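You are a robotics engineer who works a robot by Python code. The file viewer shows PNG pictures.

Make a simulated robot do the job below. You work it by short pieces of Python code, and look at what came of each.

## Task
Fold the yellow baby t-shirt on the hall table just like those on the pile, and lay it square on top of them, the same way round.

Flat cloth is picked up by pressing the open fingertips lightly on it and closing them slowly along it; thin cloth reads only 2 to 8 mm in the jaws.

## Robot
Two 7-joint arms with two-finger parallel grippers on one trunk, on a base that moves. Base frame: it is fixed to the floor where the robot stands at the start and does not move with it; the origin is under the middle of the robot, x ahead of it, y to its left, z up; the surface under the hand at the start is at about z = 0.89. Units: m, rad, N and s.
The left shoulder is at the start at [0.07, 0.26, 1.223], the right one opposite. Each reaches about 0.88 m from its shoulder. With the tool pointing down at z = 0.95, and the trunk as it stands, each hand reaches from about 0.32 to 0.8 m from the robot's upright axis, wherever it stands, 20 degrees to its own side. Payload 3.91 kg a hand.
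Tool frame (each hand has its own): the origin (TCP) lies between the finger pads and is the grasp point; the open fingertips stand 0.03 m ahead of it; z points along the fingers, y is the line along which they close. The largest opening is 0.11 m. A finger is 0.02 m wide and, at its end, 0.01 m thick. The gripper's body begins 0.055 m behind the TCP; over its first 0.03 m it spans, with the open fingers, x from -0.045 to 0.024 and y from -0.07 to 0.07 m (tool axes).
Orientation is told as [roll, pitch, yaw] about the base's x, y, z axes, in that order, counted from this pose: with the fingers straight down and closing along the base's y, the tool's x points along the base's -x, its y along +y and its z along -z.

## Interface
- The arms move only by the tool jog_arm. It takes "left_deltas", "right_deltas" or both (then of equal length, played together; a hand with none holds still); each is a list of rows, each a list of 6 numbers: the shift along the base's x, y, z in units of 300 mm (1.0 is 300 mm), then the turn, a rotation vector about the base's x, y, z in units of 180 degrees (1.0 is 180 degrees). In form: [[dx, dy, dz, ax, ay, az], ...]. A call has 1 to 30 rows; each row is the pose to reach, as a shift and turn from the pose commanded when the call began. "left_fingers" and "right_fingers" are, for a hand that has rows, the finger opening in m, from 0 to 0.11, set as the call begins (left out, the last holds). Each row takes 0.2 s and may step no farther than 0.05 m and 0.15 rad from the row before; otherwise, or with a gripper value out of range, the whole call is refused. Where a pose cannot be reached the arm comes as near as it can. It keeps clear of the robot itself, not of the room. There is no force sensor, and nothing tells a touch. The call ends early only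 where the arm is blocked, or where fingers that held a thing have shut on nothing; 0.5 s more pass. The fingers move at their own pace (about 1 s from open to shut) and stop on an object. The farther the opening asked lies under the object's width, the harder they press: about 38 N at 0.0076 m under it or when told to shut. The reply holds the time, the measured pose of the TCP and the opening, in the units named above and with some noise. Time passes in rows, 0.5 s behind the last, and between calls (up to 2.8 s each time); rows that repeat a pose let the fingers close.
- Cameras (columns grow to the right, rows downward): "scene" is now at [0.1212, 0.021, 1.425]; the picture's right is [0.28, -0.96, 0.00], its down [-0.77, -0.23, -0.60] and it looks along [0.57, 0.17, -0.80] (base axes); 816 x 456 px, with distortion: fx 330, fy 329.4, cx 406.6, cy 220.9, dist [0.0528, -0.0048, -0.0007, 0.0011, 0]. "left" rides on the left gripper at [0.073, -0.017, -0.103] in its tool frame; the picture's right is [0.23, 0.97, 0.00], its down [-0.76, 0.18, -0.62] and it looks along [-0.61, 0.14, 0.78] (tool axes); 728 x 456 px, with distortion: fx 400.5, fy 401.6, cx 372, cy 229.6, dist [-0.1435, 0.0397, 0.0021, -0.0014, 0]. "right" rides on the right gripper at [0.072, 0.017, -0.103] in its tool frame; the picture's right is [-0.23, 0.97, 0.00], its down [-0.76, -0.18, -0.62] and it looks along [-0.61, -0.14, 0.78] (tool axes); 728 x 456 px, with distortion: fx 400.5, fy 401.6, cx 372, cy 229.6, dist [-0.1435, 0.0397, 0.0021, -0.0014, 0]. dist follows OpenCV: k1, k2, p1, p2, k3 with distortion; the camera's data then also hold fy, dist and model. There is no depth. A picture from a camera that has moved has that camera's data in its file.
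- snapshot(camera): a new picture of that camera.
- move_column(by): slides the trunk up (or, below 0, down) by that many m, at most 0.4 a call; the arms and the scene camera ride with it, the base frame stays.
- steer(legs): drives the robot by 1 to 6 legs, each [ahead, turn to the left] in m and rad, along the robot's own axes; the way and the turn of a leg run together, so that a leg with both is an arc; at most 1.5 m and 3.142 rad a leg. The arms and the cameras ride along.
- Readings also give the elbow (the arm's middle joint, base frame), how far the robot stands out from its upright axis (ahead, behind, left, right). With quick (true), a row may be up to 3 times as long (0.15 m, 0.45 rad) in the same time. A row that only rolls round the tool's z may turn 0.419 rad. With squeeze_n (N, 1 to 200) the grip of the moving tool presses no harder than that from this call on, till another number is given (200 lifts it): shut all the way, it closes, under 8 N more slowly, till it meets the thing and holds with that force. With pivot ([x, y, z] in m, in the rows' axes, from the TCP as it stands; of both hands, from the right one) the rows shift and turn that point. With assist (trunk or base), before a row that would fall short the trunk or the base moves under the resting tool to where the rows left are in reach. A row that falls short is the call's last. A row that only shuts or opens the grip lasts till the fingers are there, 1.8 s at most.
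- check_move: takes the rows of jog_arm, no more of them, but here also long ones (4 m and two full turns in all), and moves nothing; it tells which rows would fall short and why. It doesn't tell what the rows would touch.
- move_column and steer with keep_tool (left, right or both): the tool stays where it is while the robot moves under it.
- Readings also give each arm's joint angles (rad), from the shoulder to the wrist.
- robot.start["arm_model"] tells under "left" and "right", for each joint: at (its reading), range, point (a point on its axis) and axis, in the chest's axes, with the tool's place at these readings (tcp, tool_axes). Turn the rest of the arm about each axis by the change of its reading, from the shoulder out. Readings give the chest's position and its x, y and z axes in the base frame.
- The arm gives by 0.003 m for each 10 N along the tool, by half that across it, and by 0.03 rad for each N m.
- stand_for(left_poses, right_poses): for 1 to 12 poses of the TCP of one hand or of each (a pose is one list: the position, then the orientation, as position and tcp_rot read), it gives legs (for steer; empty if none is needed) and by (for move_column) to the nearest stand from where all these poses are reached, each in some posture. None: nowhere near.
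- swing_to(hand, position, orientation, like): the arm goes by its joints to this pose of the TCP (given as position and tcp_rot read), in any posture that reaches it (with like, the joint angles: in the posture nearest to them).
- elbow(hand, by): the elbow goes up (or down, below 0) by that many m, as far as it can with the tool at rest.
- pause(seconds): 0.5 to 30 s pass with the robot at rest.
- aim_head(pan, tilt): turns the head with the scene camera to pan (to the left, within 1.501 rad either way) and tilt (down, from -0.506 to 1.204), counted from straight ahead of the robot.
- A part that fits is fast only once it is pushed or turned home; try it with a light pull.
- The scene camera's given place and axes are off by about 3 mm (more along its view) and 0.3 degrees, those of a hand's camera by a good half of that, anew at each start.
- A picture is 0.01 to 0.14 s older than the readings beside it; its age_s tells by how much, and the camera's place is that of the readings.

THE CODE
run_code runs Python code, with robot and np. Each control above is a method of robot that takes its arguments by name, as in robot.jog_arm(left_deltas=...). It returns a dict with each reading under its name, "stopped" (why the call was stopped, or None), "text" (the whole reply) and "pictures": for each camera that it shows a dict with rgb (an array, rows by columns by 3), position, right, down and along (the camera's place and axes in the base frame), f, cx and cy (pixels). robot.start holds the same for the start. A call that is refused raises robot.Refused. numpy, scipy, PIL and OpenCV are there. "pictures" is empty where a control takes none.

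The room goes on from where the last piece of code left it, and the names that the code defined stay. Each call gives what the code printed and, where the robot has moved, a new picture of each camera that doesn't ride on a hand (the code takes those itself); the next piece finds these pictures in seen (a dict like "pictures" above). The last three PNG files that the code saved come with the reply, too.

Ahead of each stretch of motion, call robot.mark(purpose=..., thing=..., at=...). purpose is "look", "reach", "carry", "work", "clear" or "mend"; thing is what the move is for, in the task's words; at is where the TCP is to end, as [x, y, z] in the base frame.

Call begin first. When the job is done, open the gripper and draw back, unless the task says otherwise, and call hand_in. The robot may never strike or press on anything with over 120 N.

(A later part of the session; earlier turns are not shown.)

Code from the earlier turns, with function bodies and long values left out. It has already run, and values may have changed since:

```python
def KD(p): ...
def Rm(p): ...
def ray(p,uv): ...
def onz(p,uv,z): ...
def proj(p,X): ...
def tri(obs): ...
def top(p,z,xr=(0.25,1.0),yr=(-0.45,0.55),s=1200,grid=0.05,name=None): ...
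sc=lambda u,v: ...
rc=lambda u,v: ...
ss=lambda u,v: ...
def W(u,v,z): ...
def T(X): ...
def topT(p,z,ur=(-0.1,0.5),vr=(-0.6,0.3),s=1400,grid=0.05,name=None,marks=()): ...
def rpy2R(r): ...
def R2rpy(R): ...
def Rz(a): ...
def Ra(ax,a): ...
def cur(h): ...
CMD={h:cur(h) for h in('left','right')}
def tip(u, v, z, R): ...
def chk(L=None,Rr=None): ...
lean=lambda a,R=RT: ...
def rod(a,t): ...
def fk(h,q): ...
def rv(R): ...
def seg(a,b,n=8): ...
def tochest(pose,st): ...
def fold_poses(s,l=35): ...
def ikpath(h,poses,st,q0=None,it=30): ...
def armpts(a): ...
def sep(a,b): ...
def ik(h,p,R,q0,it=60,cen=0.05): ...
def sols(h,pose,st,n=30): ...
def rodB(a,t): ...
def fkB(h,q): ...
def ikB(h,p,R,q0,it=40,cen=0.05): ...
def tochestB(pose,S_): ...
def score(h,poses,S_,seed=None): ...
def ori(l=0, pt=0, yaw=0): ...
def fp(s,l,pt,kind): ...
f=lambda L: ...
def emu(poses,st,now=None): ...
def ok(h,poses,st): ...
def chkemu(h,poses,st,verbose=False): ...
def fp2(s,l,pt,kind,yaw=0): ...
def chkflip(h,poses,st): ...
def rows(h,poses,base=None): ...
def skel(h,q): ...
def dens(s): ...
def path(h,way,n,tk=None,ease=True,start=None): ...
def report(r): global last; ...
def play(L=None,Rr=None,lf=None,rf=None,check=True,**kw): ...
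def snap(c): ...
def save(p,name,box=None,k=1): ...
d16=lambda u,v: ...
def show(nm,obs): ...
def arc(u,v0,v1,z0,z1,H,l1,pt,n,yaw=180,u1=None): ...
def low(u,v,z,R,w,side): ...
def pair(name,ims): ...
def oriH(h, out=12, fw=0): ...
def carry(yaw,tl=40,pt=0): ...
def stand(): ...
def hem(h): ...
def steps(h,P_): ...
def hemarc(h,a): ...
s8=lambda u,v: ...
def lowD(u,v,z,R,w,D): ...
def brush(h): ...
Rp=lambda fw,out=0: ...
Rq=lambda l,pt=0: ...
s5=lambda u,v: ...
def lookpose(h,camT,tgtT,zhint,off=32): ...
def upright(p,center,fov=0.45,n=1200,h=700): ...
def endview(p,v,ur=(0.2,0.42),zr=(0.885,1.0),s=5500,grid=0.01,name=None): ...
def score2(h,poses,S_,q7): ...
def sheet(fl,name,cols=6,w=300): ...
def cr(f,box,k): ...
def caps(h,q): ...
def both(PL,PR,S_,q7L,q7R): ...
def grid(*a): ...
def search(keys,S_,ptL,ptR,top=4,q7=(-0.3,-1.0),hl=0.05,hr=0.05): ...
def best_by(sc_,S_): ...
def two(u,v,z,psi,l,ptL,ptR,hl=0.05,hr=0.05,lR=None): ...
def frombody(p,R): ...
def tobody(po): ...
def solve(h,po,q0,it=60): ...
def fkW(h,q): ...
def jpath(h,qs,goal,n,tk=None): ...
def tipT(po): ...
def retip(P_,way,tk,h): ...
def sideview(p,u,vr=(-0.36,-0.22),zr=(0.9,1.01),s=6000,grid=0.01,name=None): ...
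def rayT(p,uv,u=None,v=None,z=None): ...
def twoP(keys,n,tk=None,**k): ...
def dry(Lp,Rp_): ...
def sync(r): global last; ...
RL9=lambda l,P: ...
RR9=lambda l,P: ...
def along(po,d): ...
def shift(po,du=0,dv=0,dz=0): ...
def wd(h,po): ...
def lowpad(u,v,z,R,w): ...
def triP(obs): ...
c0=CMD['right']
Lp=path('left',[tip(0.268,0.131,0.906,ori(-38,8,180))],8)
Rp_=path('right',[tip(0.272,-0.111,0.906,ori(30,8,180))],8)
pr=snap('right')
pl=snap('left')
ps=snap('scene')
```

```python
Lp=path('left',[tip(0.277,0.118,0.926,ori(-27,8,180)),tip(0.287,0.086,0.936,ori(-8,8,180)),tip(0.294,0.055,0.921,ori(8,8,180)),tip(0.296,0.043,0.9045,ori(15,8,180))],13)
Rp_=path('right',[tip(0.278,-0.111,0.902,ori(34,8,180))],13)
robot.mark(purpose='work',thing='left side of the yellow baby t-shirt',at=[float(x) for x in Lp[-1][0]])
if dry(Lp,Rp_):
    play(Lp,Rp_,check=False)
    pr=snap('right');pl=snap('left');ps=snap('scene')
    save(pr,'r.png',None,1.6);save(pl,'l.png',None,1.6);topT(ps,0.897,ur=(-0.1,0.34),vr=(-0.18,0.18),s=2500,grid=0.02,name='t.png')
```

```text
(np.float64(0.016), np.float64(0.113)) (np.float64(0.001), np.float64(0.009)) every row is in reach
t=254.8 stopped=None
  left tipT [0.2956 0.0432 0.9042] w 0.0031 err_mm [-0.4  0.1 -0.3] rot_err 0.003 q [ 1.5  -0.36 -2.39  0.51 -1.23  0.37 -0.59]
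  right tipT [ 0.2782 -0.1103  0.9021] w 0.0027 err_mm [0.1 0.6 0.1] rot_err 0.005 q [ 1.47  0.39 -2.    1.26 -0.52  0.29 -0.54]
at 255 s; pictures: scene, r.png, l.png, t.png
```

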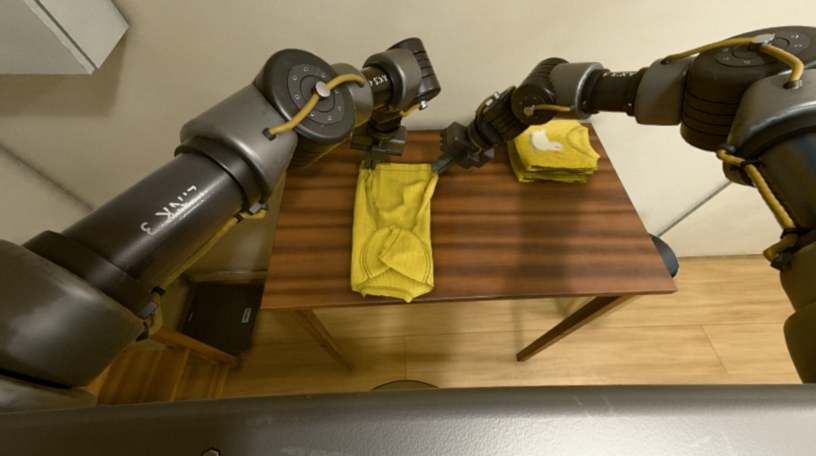

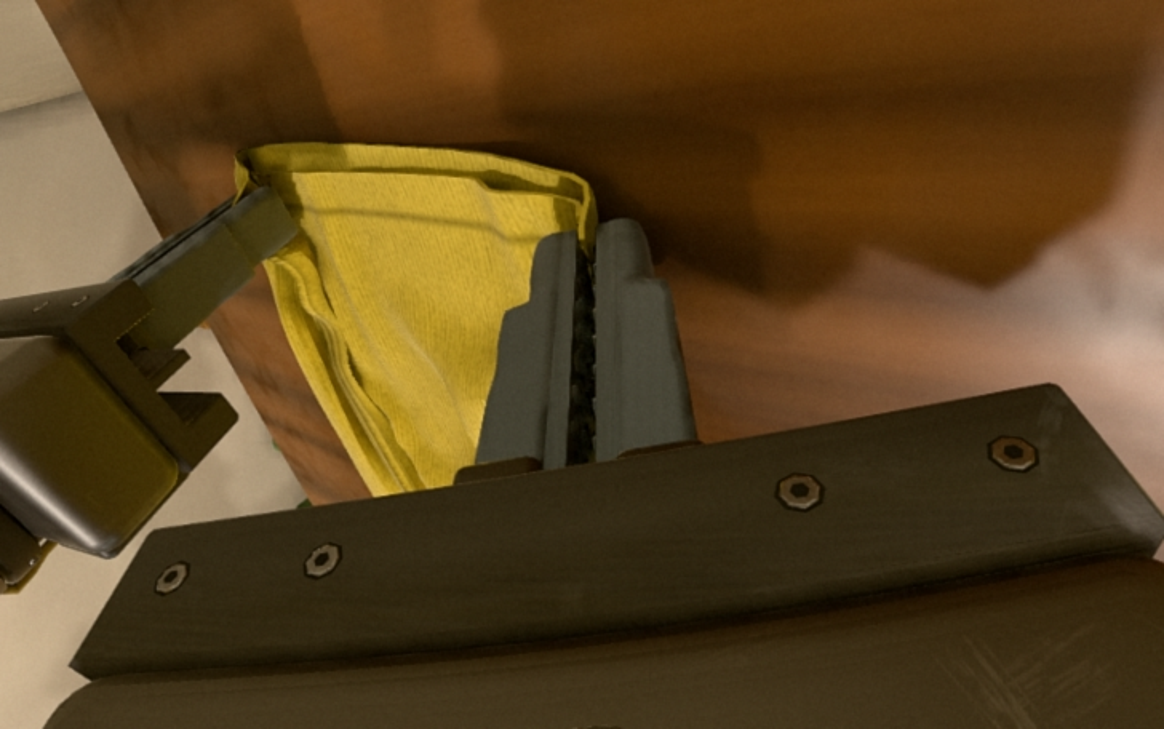

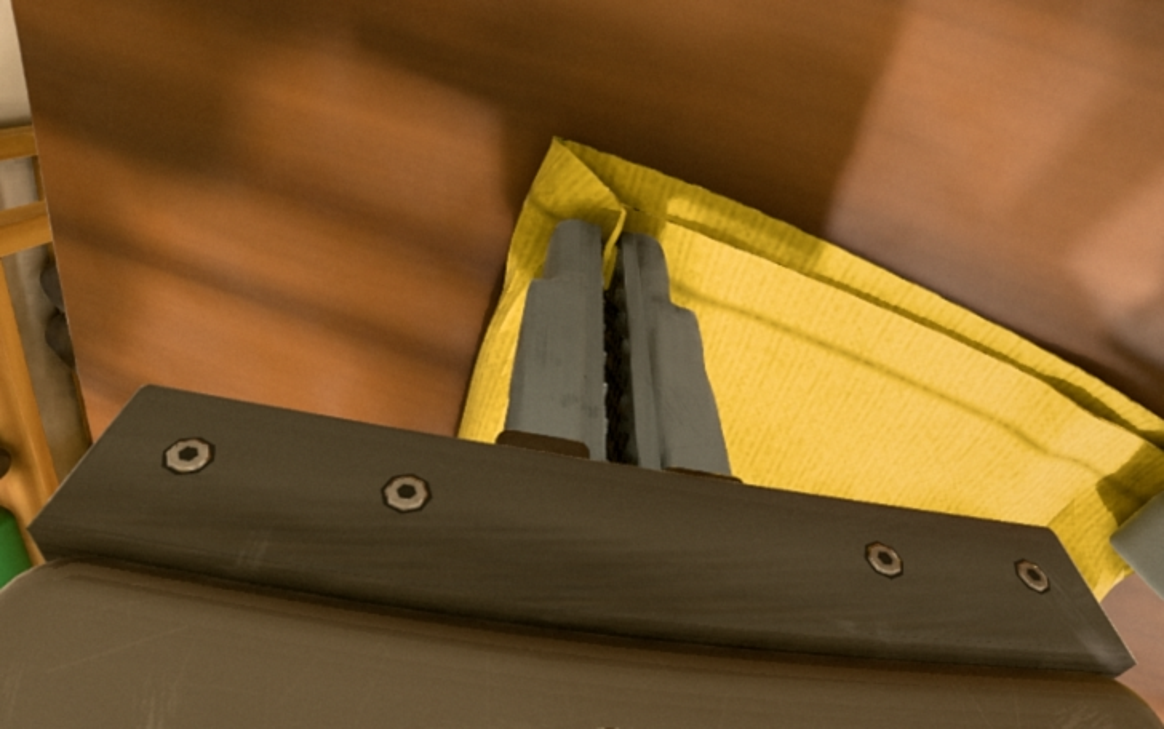

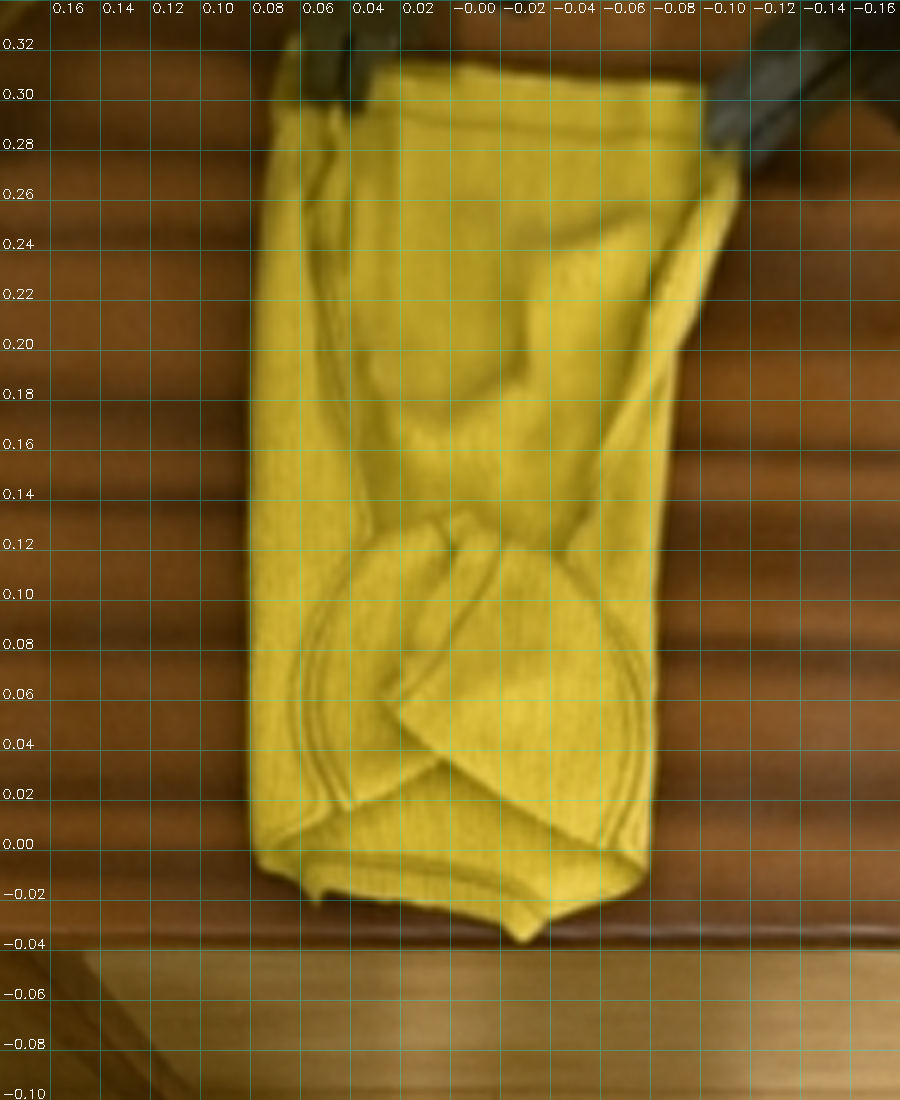

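```python
Lp=path('left',[tip(0.285,0.085,0.935,ori(0,8,180)),tip(0.268,0.120,0.958,ori(-8,8,180)),tip(0.268,0.085,0.972,ori(6,8,180)),tip(0.281,0.050,0.958,ori(14,8,180)),tip(0.292,0.044,0.930,ori(16,8,180)),tip(0.296,0.044,0.906,ori(16,8,180))],20,ease=0.6)
robot.mark(purpose='mend',thing='left side of the yellow baby t-shirt',at=[float(x) for x in Lp[-1][0]])
print(steps('left',Lp))
play(Lp,None)
pr=snap('right');pl=snap('left');ps=snap('scene')
save(pr,'r.png',None,1.4);topT(pl,0.897,ur=(0.2,0.35),vr=(-0.13,0.12),s=5000,grid=0.02,name='l.png');topT(ps,0.897,ur=(-0.1,0.34),vr=(-0.18,0.18),s=2500,grid=0.02,name='t.png')
```

```text
(np.float64(0.025), np.float64(0.083))
t=259.3 stopped=None
  left tipT [0.296  0.0436 0.9058] w 0.0031 err_mm [ 0.  -0.5 -0.3] rot_err 0.003 q [ 1.48 -0.38 -2.42  0.44 -1.25  0.39 -0.62]
  right tipT [ 0.2783 -0.1109  0.902 ] w 0.0027 err_mm [ 0.3  0.1 -0. ] rot_err 0.005 q [ 1.47  0.39 -2.    1.26 -0.52  0.29 -0.54]
at 259 s; pictures: scene, r.png, l.png, t.png
```

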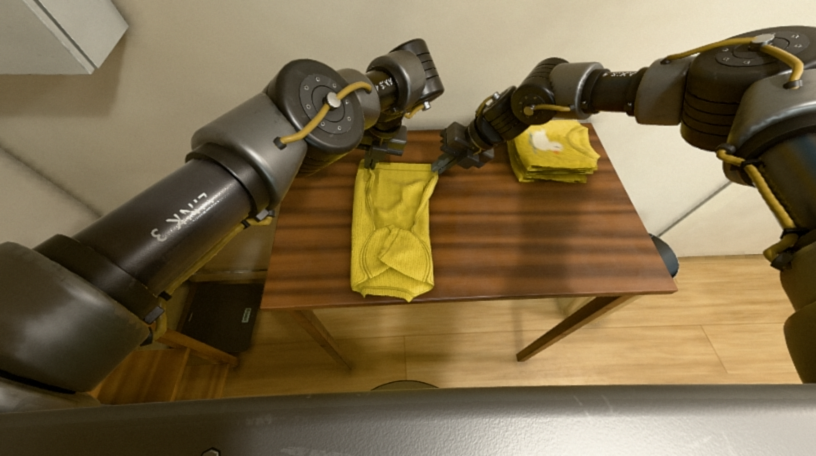

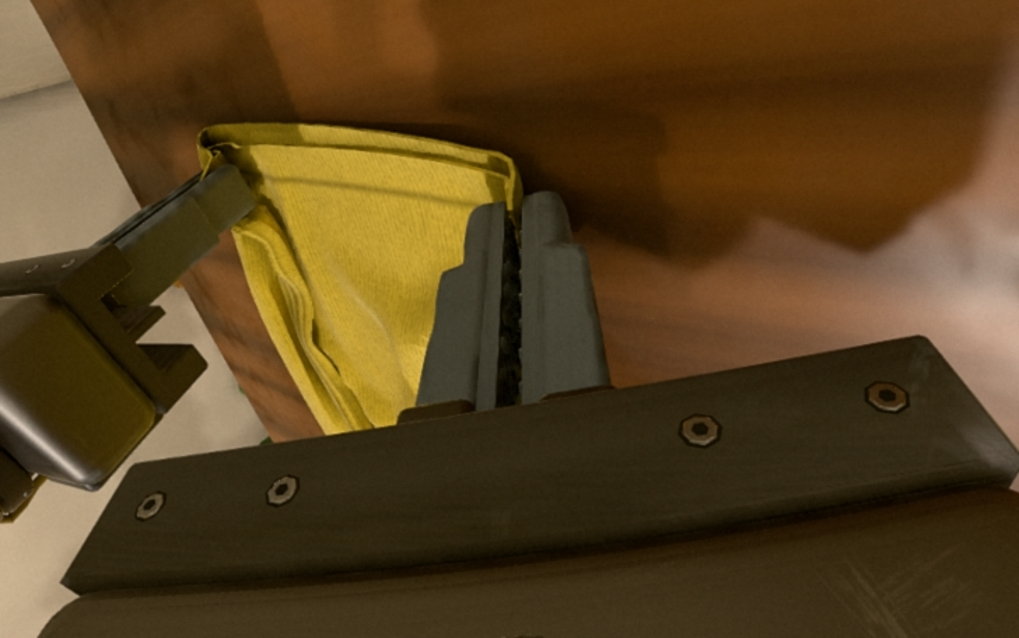

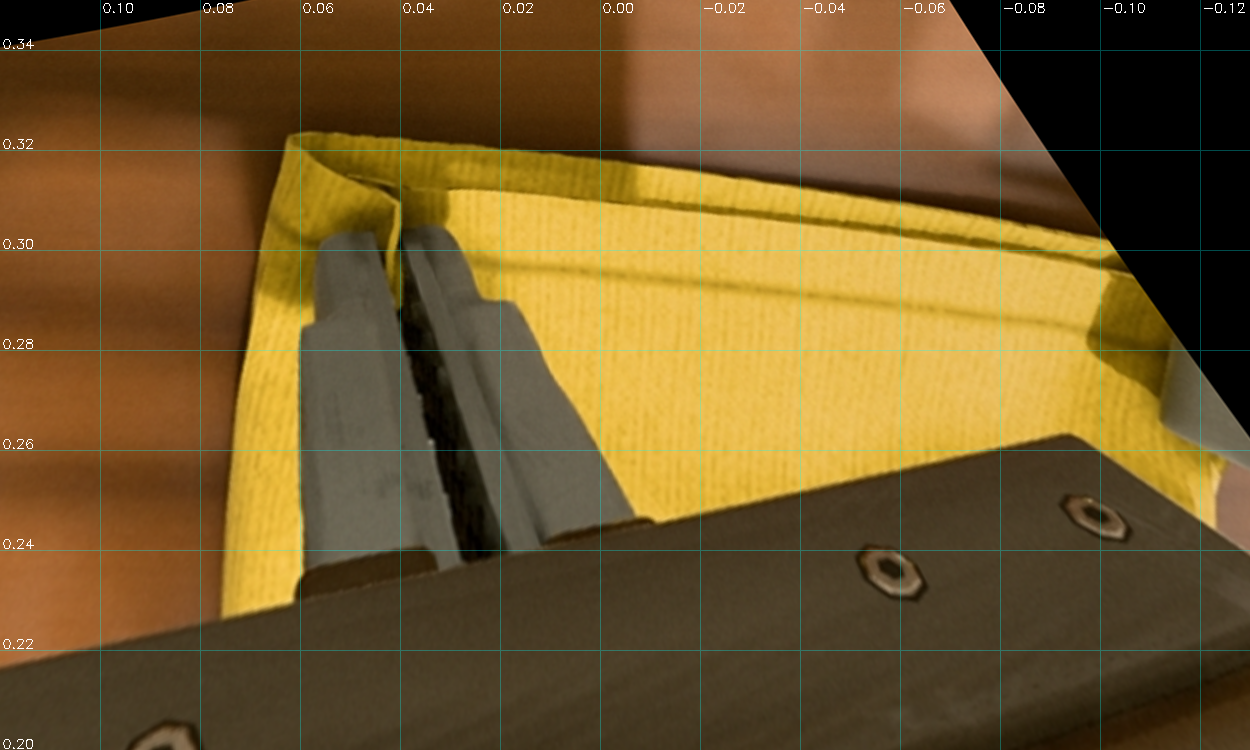

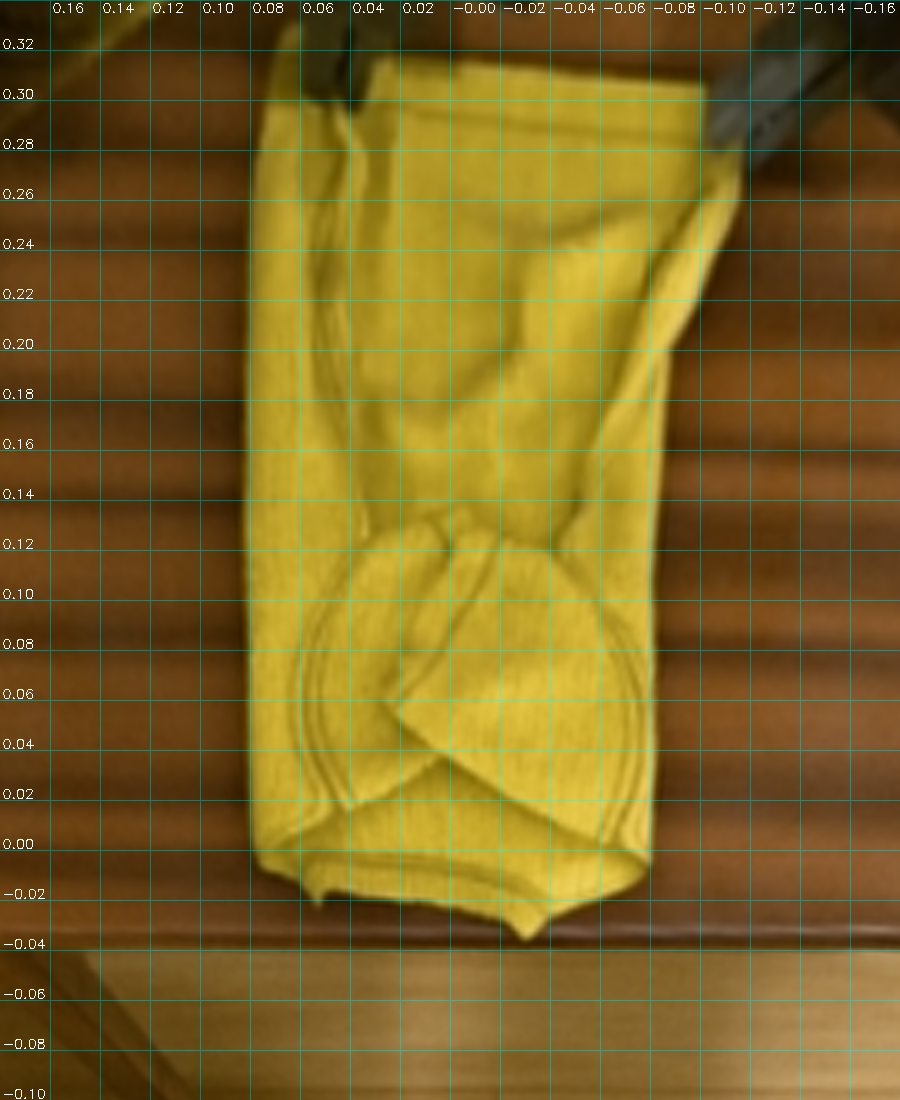

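```python
RLf=ori(16,8,180)
robot.mark(purpose='work',thing='sides of the yellow baby t-shirt',at=[float(x) for x in tip(0.298,-0.05,0.906,ori(-14,8,180))[0]])
a=[tip(0.296,0.047,0.9045,RLf),tip(0.296,0.046,0.904,RLf),tip(0.296,0.043,0.9035,RLf)]
parkL=tip(0.27,0.125,0.975,Rz(np.radians(35))@ori(-12,8,180))
Lp=a+path('left',[tip(0.296,0.016,0.9035,ori(12,8,180)),tip(0.294,0.014,0.935,ori(8,8,180)),tip(0.283,0.07,0.965,Rz(np.radians(12))@ori(-3,8,180)),parkL],15,[0.25,0.42,0.7,1],start=a[-1],ease=0.5)
print(steps('left',Lp))
play(Lp,None,lf=0.016,squeeze_n=200)
pl=snap('left');ps=snap('scene')
Rp_=path('right',[tip(0.283,-0.102,0.922,ori(22,8,180)),tip(0.292,-0.074,0.934,ori(2,8,180)),tip(0.298,-0.054,0.922,ori(-10,8,180)),tip(0.300,-0.051,0.9055,ori(-14,8,180))],12)
print(steps('right',Rp_),robot.check_move(right_deltas=rows('right',Rp_))['text'])
topT(pl,0.899,ur=(0.14,0.35),vr=(-0.13,0.12),s=4500,grid=0.02,name='l.png');topT(ps,0.897,ur=(-0.1,0.34),vr=(-0.18,0.18),s=2500,grid=0.02,name='t.png')
```

```text
(np.float64(0.026), np.float64(0.102))
t=263.3 stopped=None
  left tipT [0.2705 0.125  0.975 ] w 0.0160 err_mm [ 0.4  0.2 -0.1] rot_err 0.008 q [ 1.67  0.36 -1.89  1.5  -1.11 -0.07  0.22]
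  right tipT [ 0.2783 -0.1104  0.9021] w 0.0027 err_mm [0.2 0.6 0.1] rot_err 0.005 q [ 1.48  0.4  -2.    1.27 -0.53  0.29 -0.54]
(np.float64(0.014), np.float64(0.11)) every row is in reach
at 263 s; pictures: scene, l.png, t.png
```

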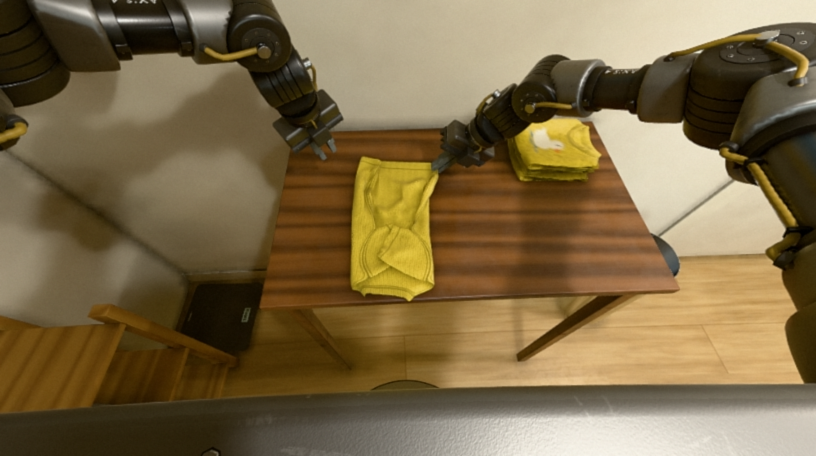

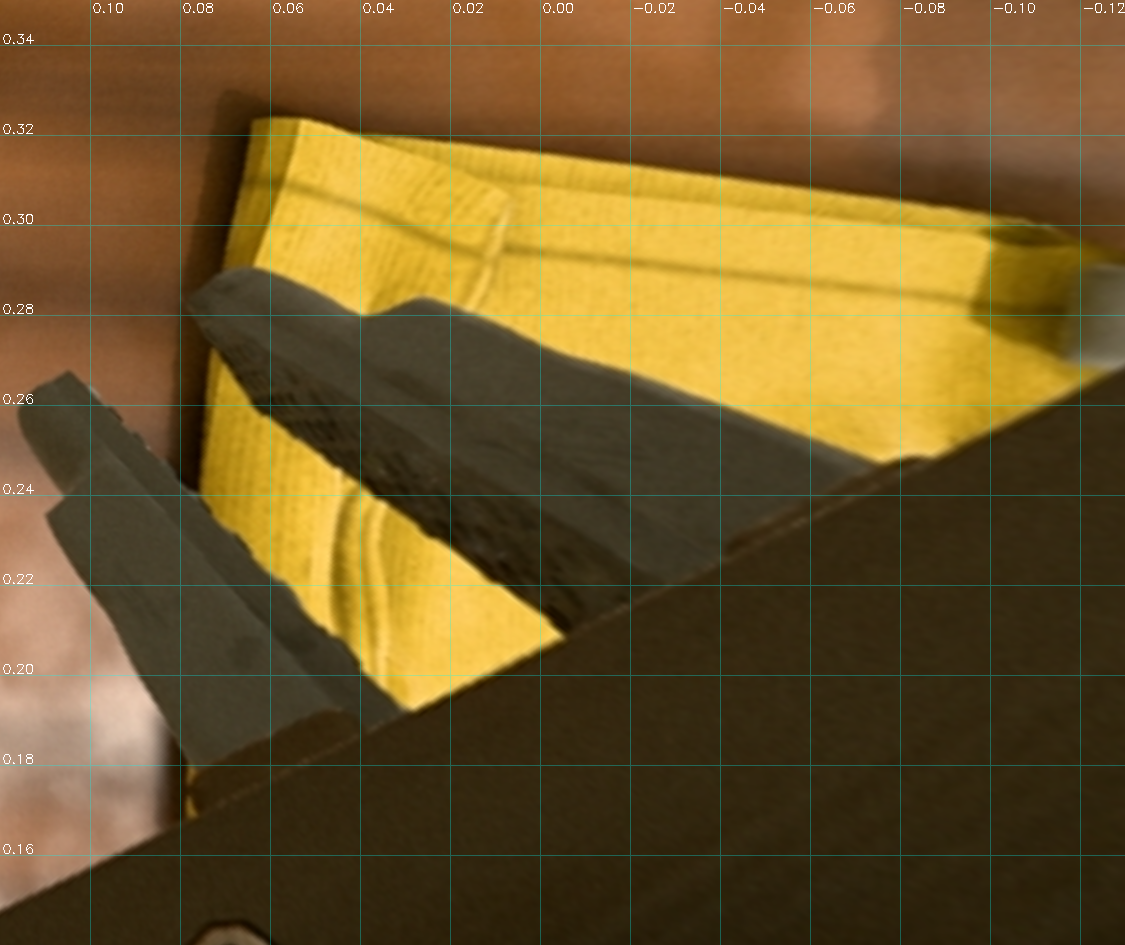

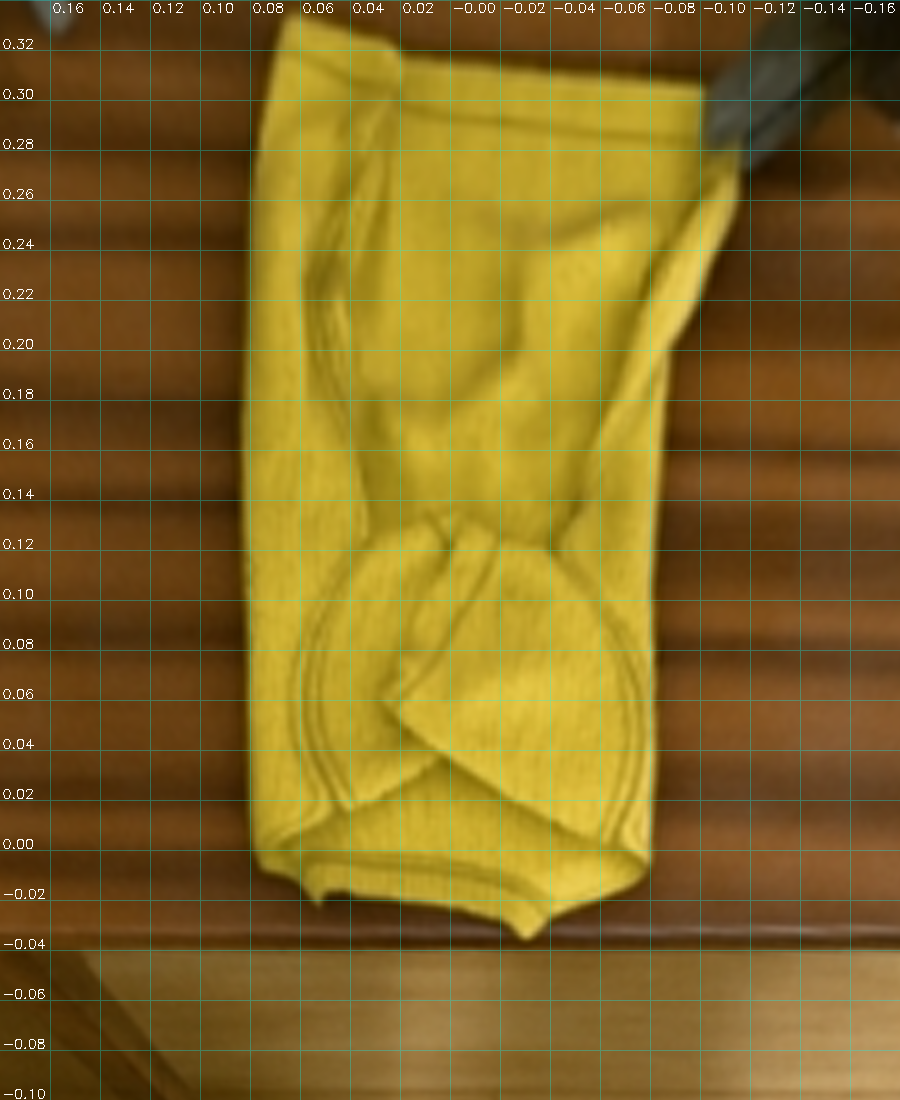

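```python
RRf=ori(-14,8,180)
Rp_=path('right',[tip(0.283,-0.104,0.920,ori(22,8,180)),tip(0.293,-0.078,0.931,ori(2,8,180)),tip(0.300,-0.059,0.921,ori(-10,8,180)),tip(0.302,-0.056,0.9055,RRf)],12)
play(None,Rp_)
pl=snap('left');ps=snap('scene');pr=snap('right')
topT(pr,0.899,ur=(0.2,0.35),vr=(-0.13,0.12),s=4500,grid=0.02,name='r.png');save(pl,'l.png',None,1.4);topT(ps,0.897,ur=(-0.1,0.34),vr=(-0.18,0.18),s=2500,grid=0.02,name='t.png')
```

```text
Traceback (most recent call last):
  File "code129", line 4, in <module>
    play(None,Rp_)
    ~~~~^^^^^^^^^^
  File "code18", line 30, in play
    if 'short' in c['text']: raise RuntimeError(c['text'])
                             ^^^^^^^^^^^^^^^^^^^^^^^^^^^^^
RuntimeError: right hand would fall short: row 12 (row 12: joint 2, 3 at its end (1 is at the shoulder); short by 0.009 m and 0.035 rad; another posture of the arm reaches the last pose; with assist the robot looks for a place from which the rows are in reach)
at 263 s; pictures: scene
```

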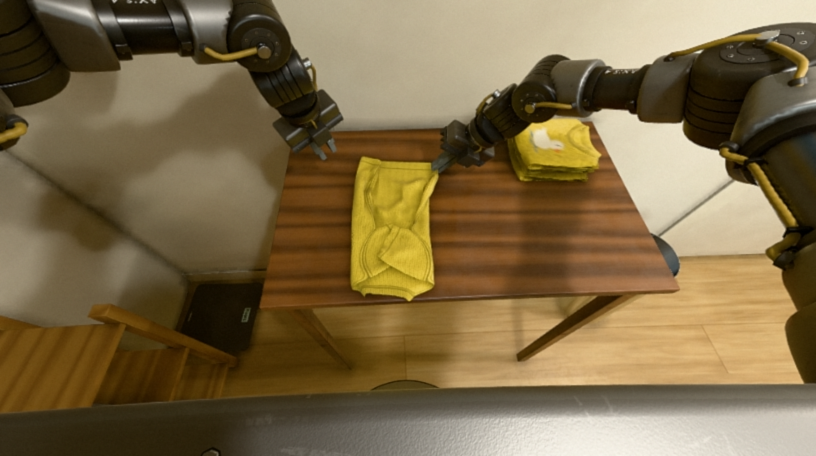

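```python
RRf=ori(-5,13,180)
Rp_=path('right',[tip(0.283,-0.104,0.920,ori(22,9,180)),tip(0.293,-0.078,0.931,ori(6,11,180)),tip(0.300,-0.059,0.921,ori(-3,13,180)),tip(0.302,-0.056,0.906,RRf)],12)
play(None,Rp_)
pl=snap('left');ps=snap('scene');pr=snap('right')
topT(pr,0.899,ur=(0.2,0.35),vr=(-0.13,0.12),s=4500,grid=0.02,name='r.png');save(pl,'l.png',None,1.4);topT(ps,0.897,ur=(-0.1,0.34),vr=(-0.18,0.18),s=2500,grid=0.02,name='t.png')
```

```text
t=266.2 stopped=None
  left tipT [0.2702 0.1254 0.9746] w 0.0160 err_mm [ 0.1  0.5 -0.5] rot_err 0.005 q [ 1.67  0.36 -1.89  1.49 -1.11 -0.07  0.22]
  right tipT [ 0.3015 -0.0552  0.9062] w 0.0027 err_mm [-0.4  0.9  0.2] rot_err 0.004 q [ 1.58 -0.21 -2.21  0.84 -1.05  0.18 -0.44]
at 266 s; pictures: scene, r.png, l.png, t.png
```

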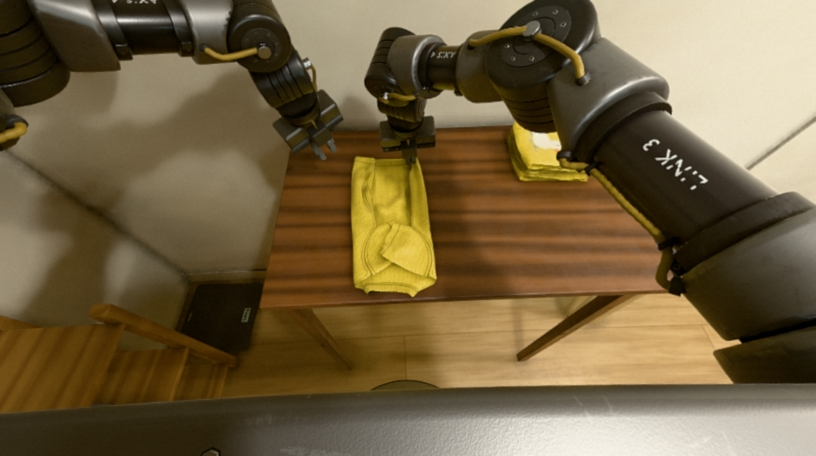

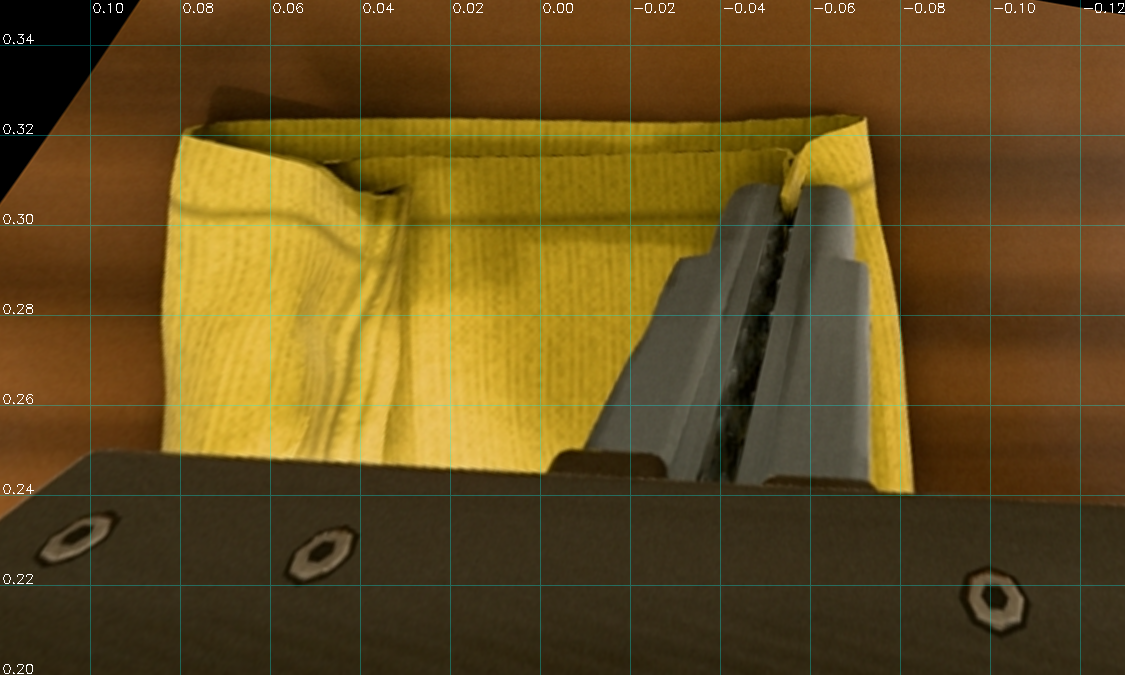

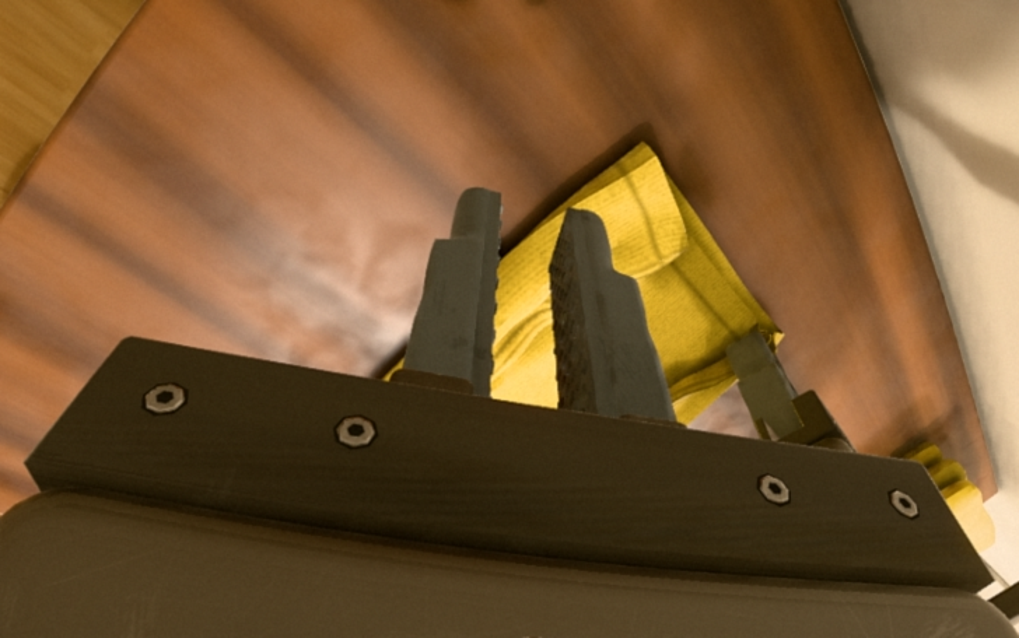

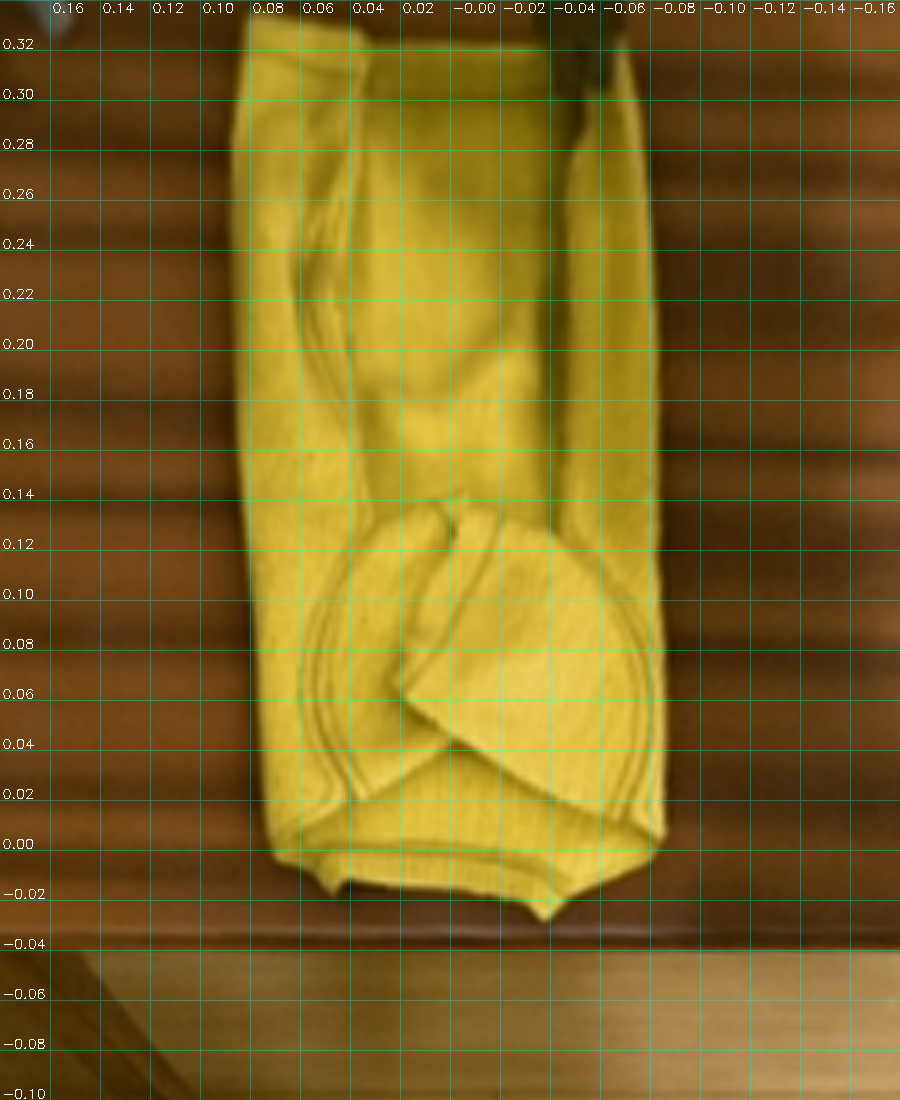

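```python
RD=oriH('left',7,-4)
a=[tip(0.302,-0.054,0.905,RRf),tip(0.302,-0.052,0.9045,RRf),tip(0.302,-0.048,0.9045,RRf)]
parkR=tip(0.262,-0.075,0.975,oriH('right',14,0))
n=21
Rp_=a+path('right',[tip(0.301,-0.019,0.9045,ori(0,13,180)),tip(0.298,-0.018,0.94,Rz(np.radians(-10))@ori(4,11,180)),parkR],n,[0.2,0.38,1],start=a[-1],ease=0.5)
Lp=path('left',[tip(0.15,0.10,0.985,Rz(np.radians(68))@ori(0,0,180)),tip(0.025,0.012,0.935,RD),tip(0.017,0.008,0.8925,RD)],n+3,[0.4,0.8,1],ease=0.6)
robot.mark(purpose='mend',thing='collar of the yellow baby t-shirt',at=[float(x) for x in Lp[-1][0]])
if dry(Lp,Rp_):
    play(Lp,Rp_,rf=0.016,squeeze_n=200,check=False)
    pl=snap('left');ps=snap('scene');pr=snap('right')
    topT(pr,0.899,ur=(0.12,0.35),vr=(-0.13,0.12),s=4000,grid=0.02,name='r.png');save(pl,'l.png',None,1.4);topT(ps,0.897,ur=(-0.1,0.34),vr=(-0.18,0.18),s=2500,grid=0.02,name='t.png')
```

```text
(np.float64(0.027), np.float64(0.078)) (np.float64(0.014), np.float64(0.13)) every row is in reach
t=271.7 stopped=None
  left tipT [0.017  0.0085 0.8956] w 0.0162 err_mm [-0.2  0.5  3.1] rot_err 0.007 q [ 1.5   0.13 -1.9   1.98 -1.14 -0.17  1.83]
  right tipT [ 0.2608 -0.0747  0.9749] w 0.0156 err_mm [-1.2  0.4 -0.1] rot_err 0.004 q [ 1.56  0.13 -1.69  1.06 -1.26  0.2   0.94]
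at 272 s; pictures: scene, r.png, l.png, t.png
```

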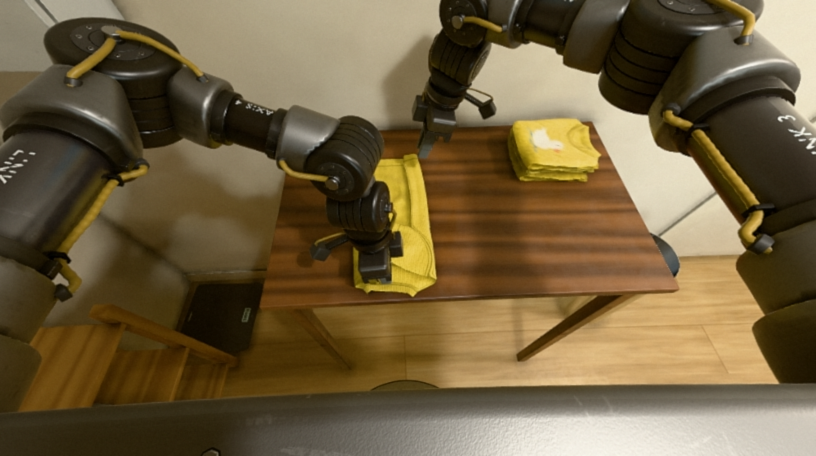

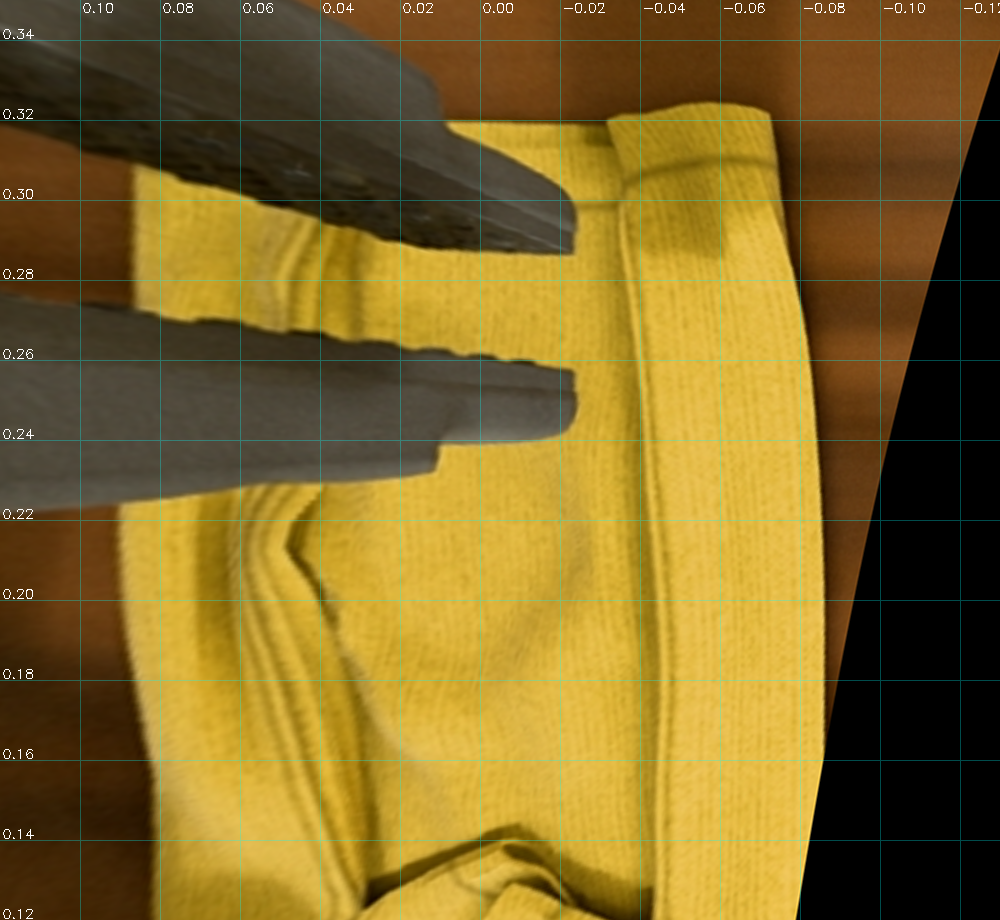

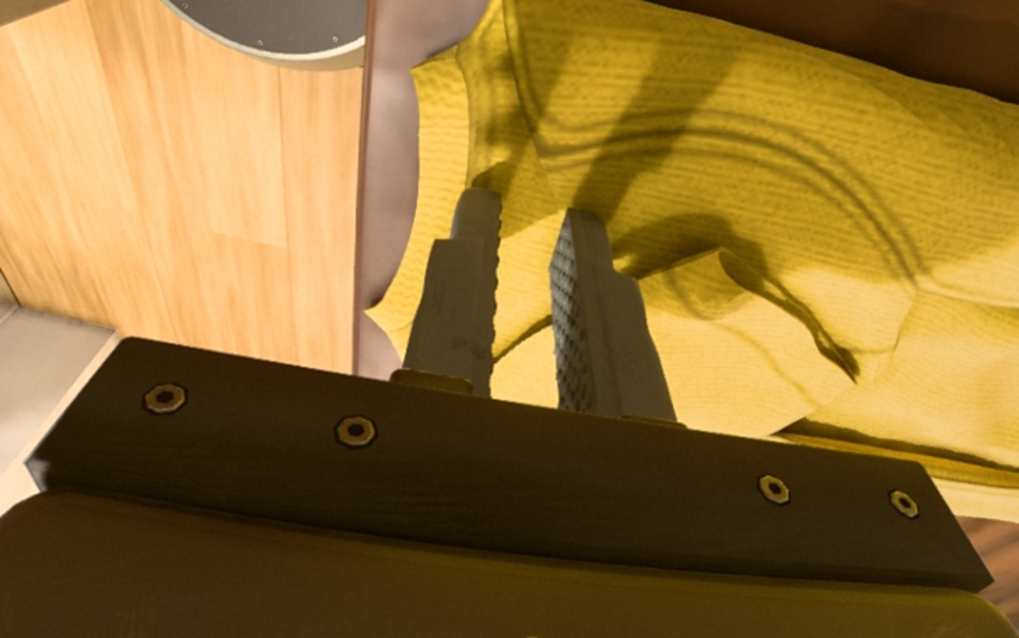

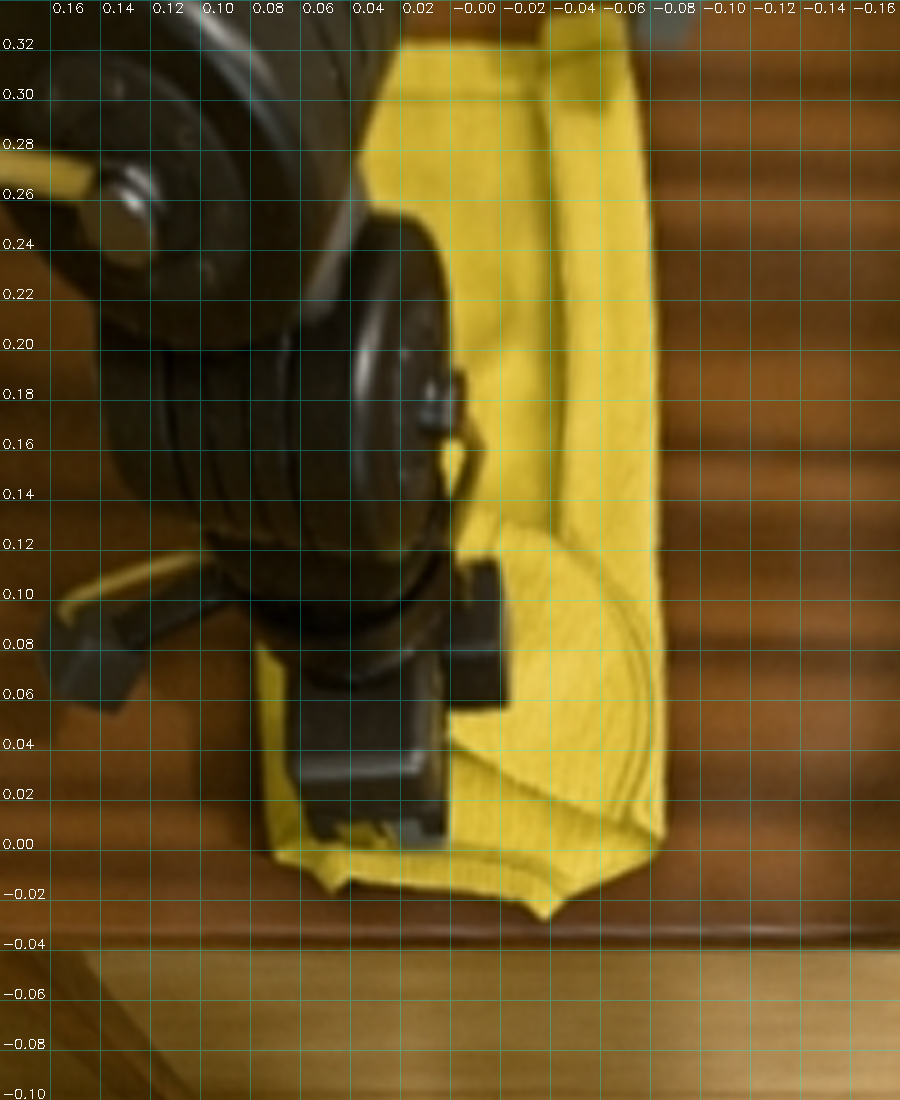

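```python
n=14
Lp=path('left',[tip(0.012,0.008,0.8942,RD),tip(-0.029,0.008,0.8942,RD),tip(-0.031,0.012,0.93,RD)],n,[0.15,0.72,1],ease=0.4)
QS=ori(0,0,180)
Rp_=path('right',[tip(0.155,0.002,0.95,QS)],n,ease=0.4)
if dry(Lp,Rp_):
    play(Lp,Rp_,rf=0.11,check=False)
    pl=snap('left');ps=snap('scene');pr=snap('right')
    topT(pr,0.90,ur=(0.05,0.30),vr=(-0.13,0.13),s=4000,grid=0.02,name='r.png');topT(pl,0.897,ur=(-0.1,0.16),vr=(-0.13,0.13),s=4000,grid=0.02,name='l.png');topT(ps,0.897,ur=(-0.1,0.34),vr=(-0.18,0.18),s=2500,grid=0.02,name='t.png')
```

```text
(np.float64(0.01), np.float64(0.0)) (np.float64(0.012), np.float64(0.14)) every row is in reach
t=275.1 stopped=None
  left tipT [-0.0311  0.0132  0.9298] w 0.0160 err_mm [-0.1  1.2 -0.2] rot_err 0.001 q [ 1.56  0.1  -1.87  2.19 -1.18 -0.18  2.06]
  right tipT [0.1548 0.0019 0.9495] w 0.1100 err_mm [-0.3 -0.  -0.5] rot_err 0.005 q [ 1.68 -0.12 -1.97  1.38 -1.18  0.18 -0.08]
at 275 s; pictures: scene, r.png, l.png, t.png
```

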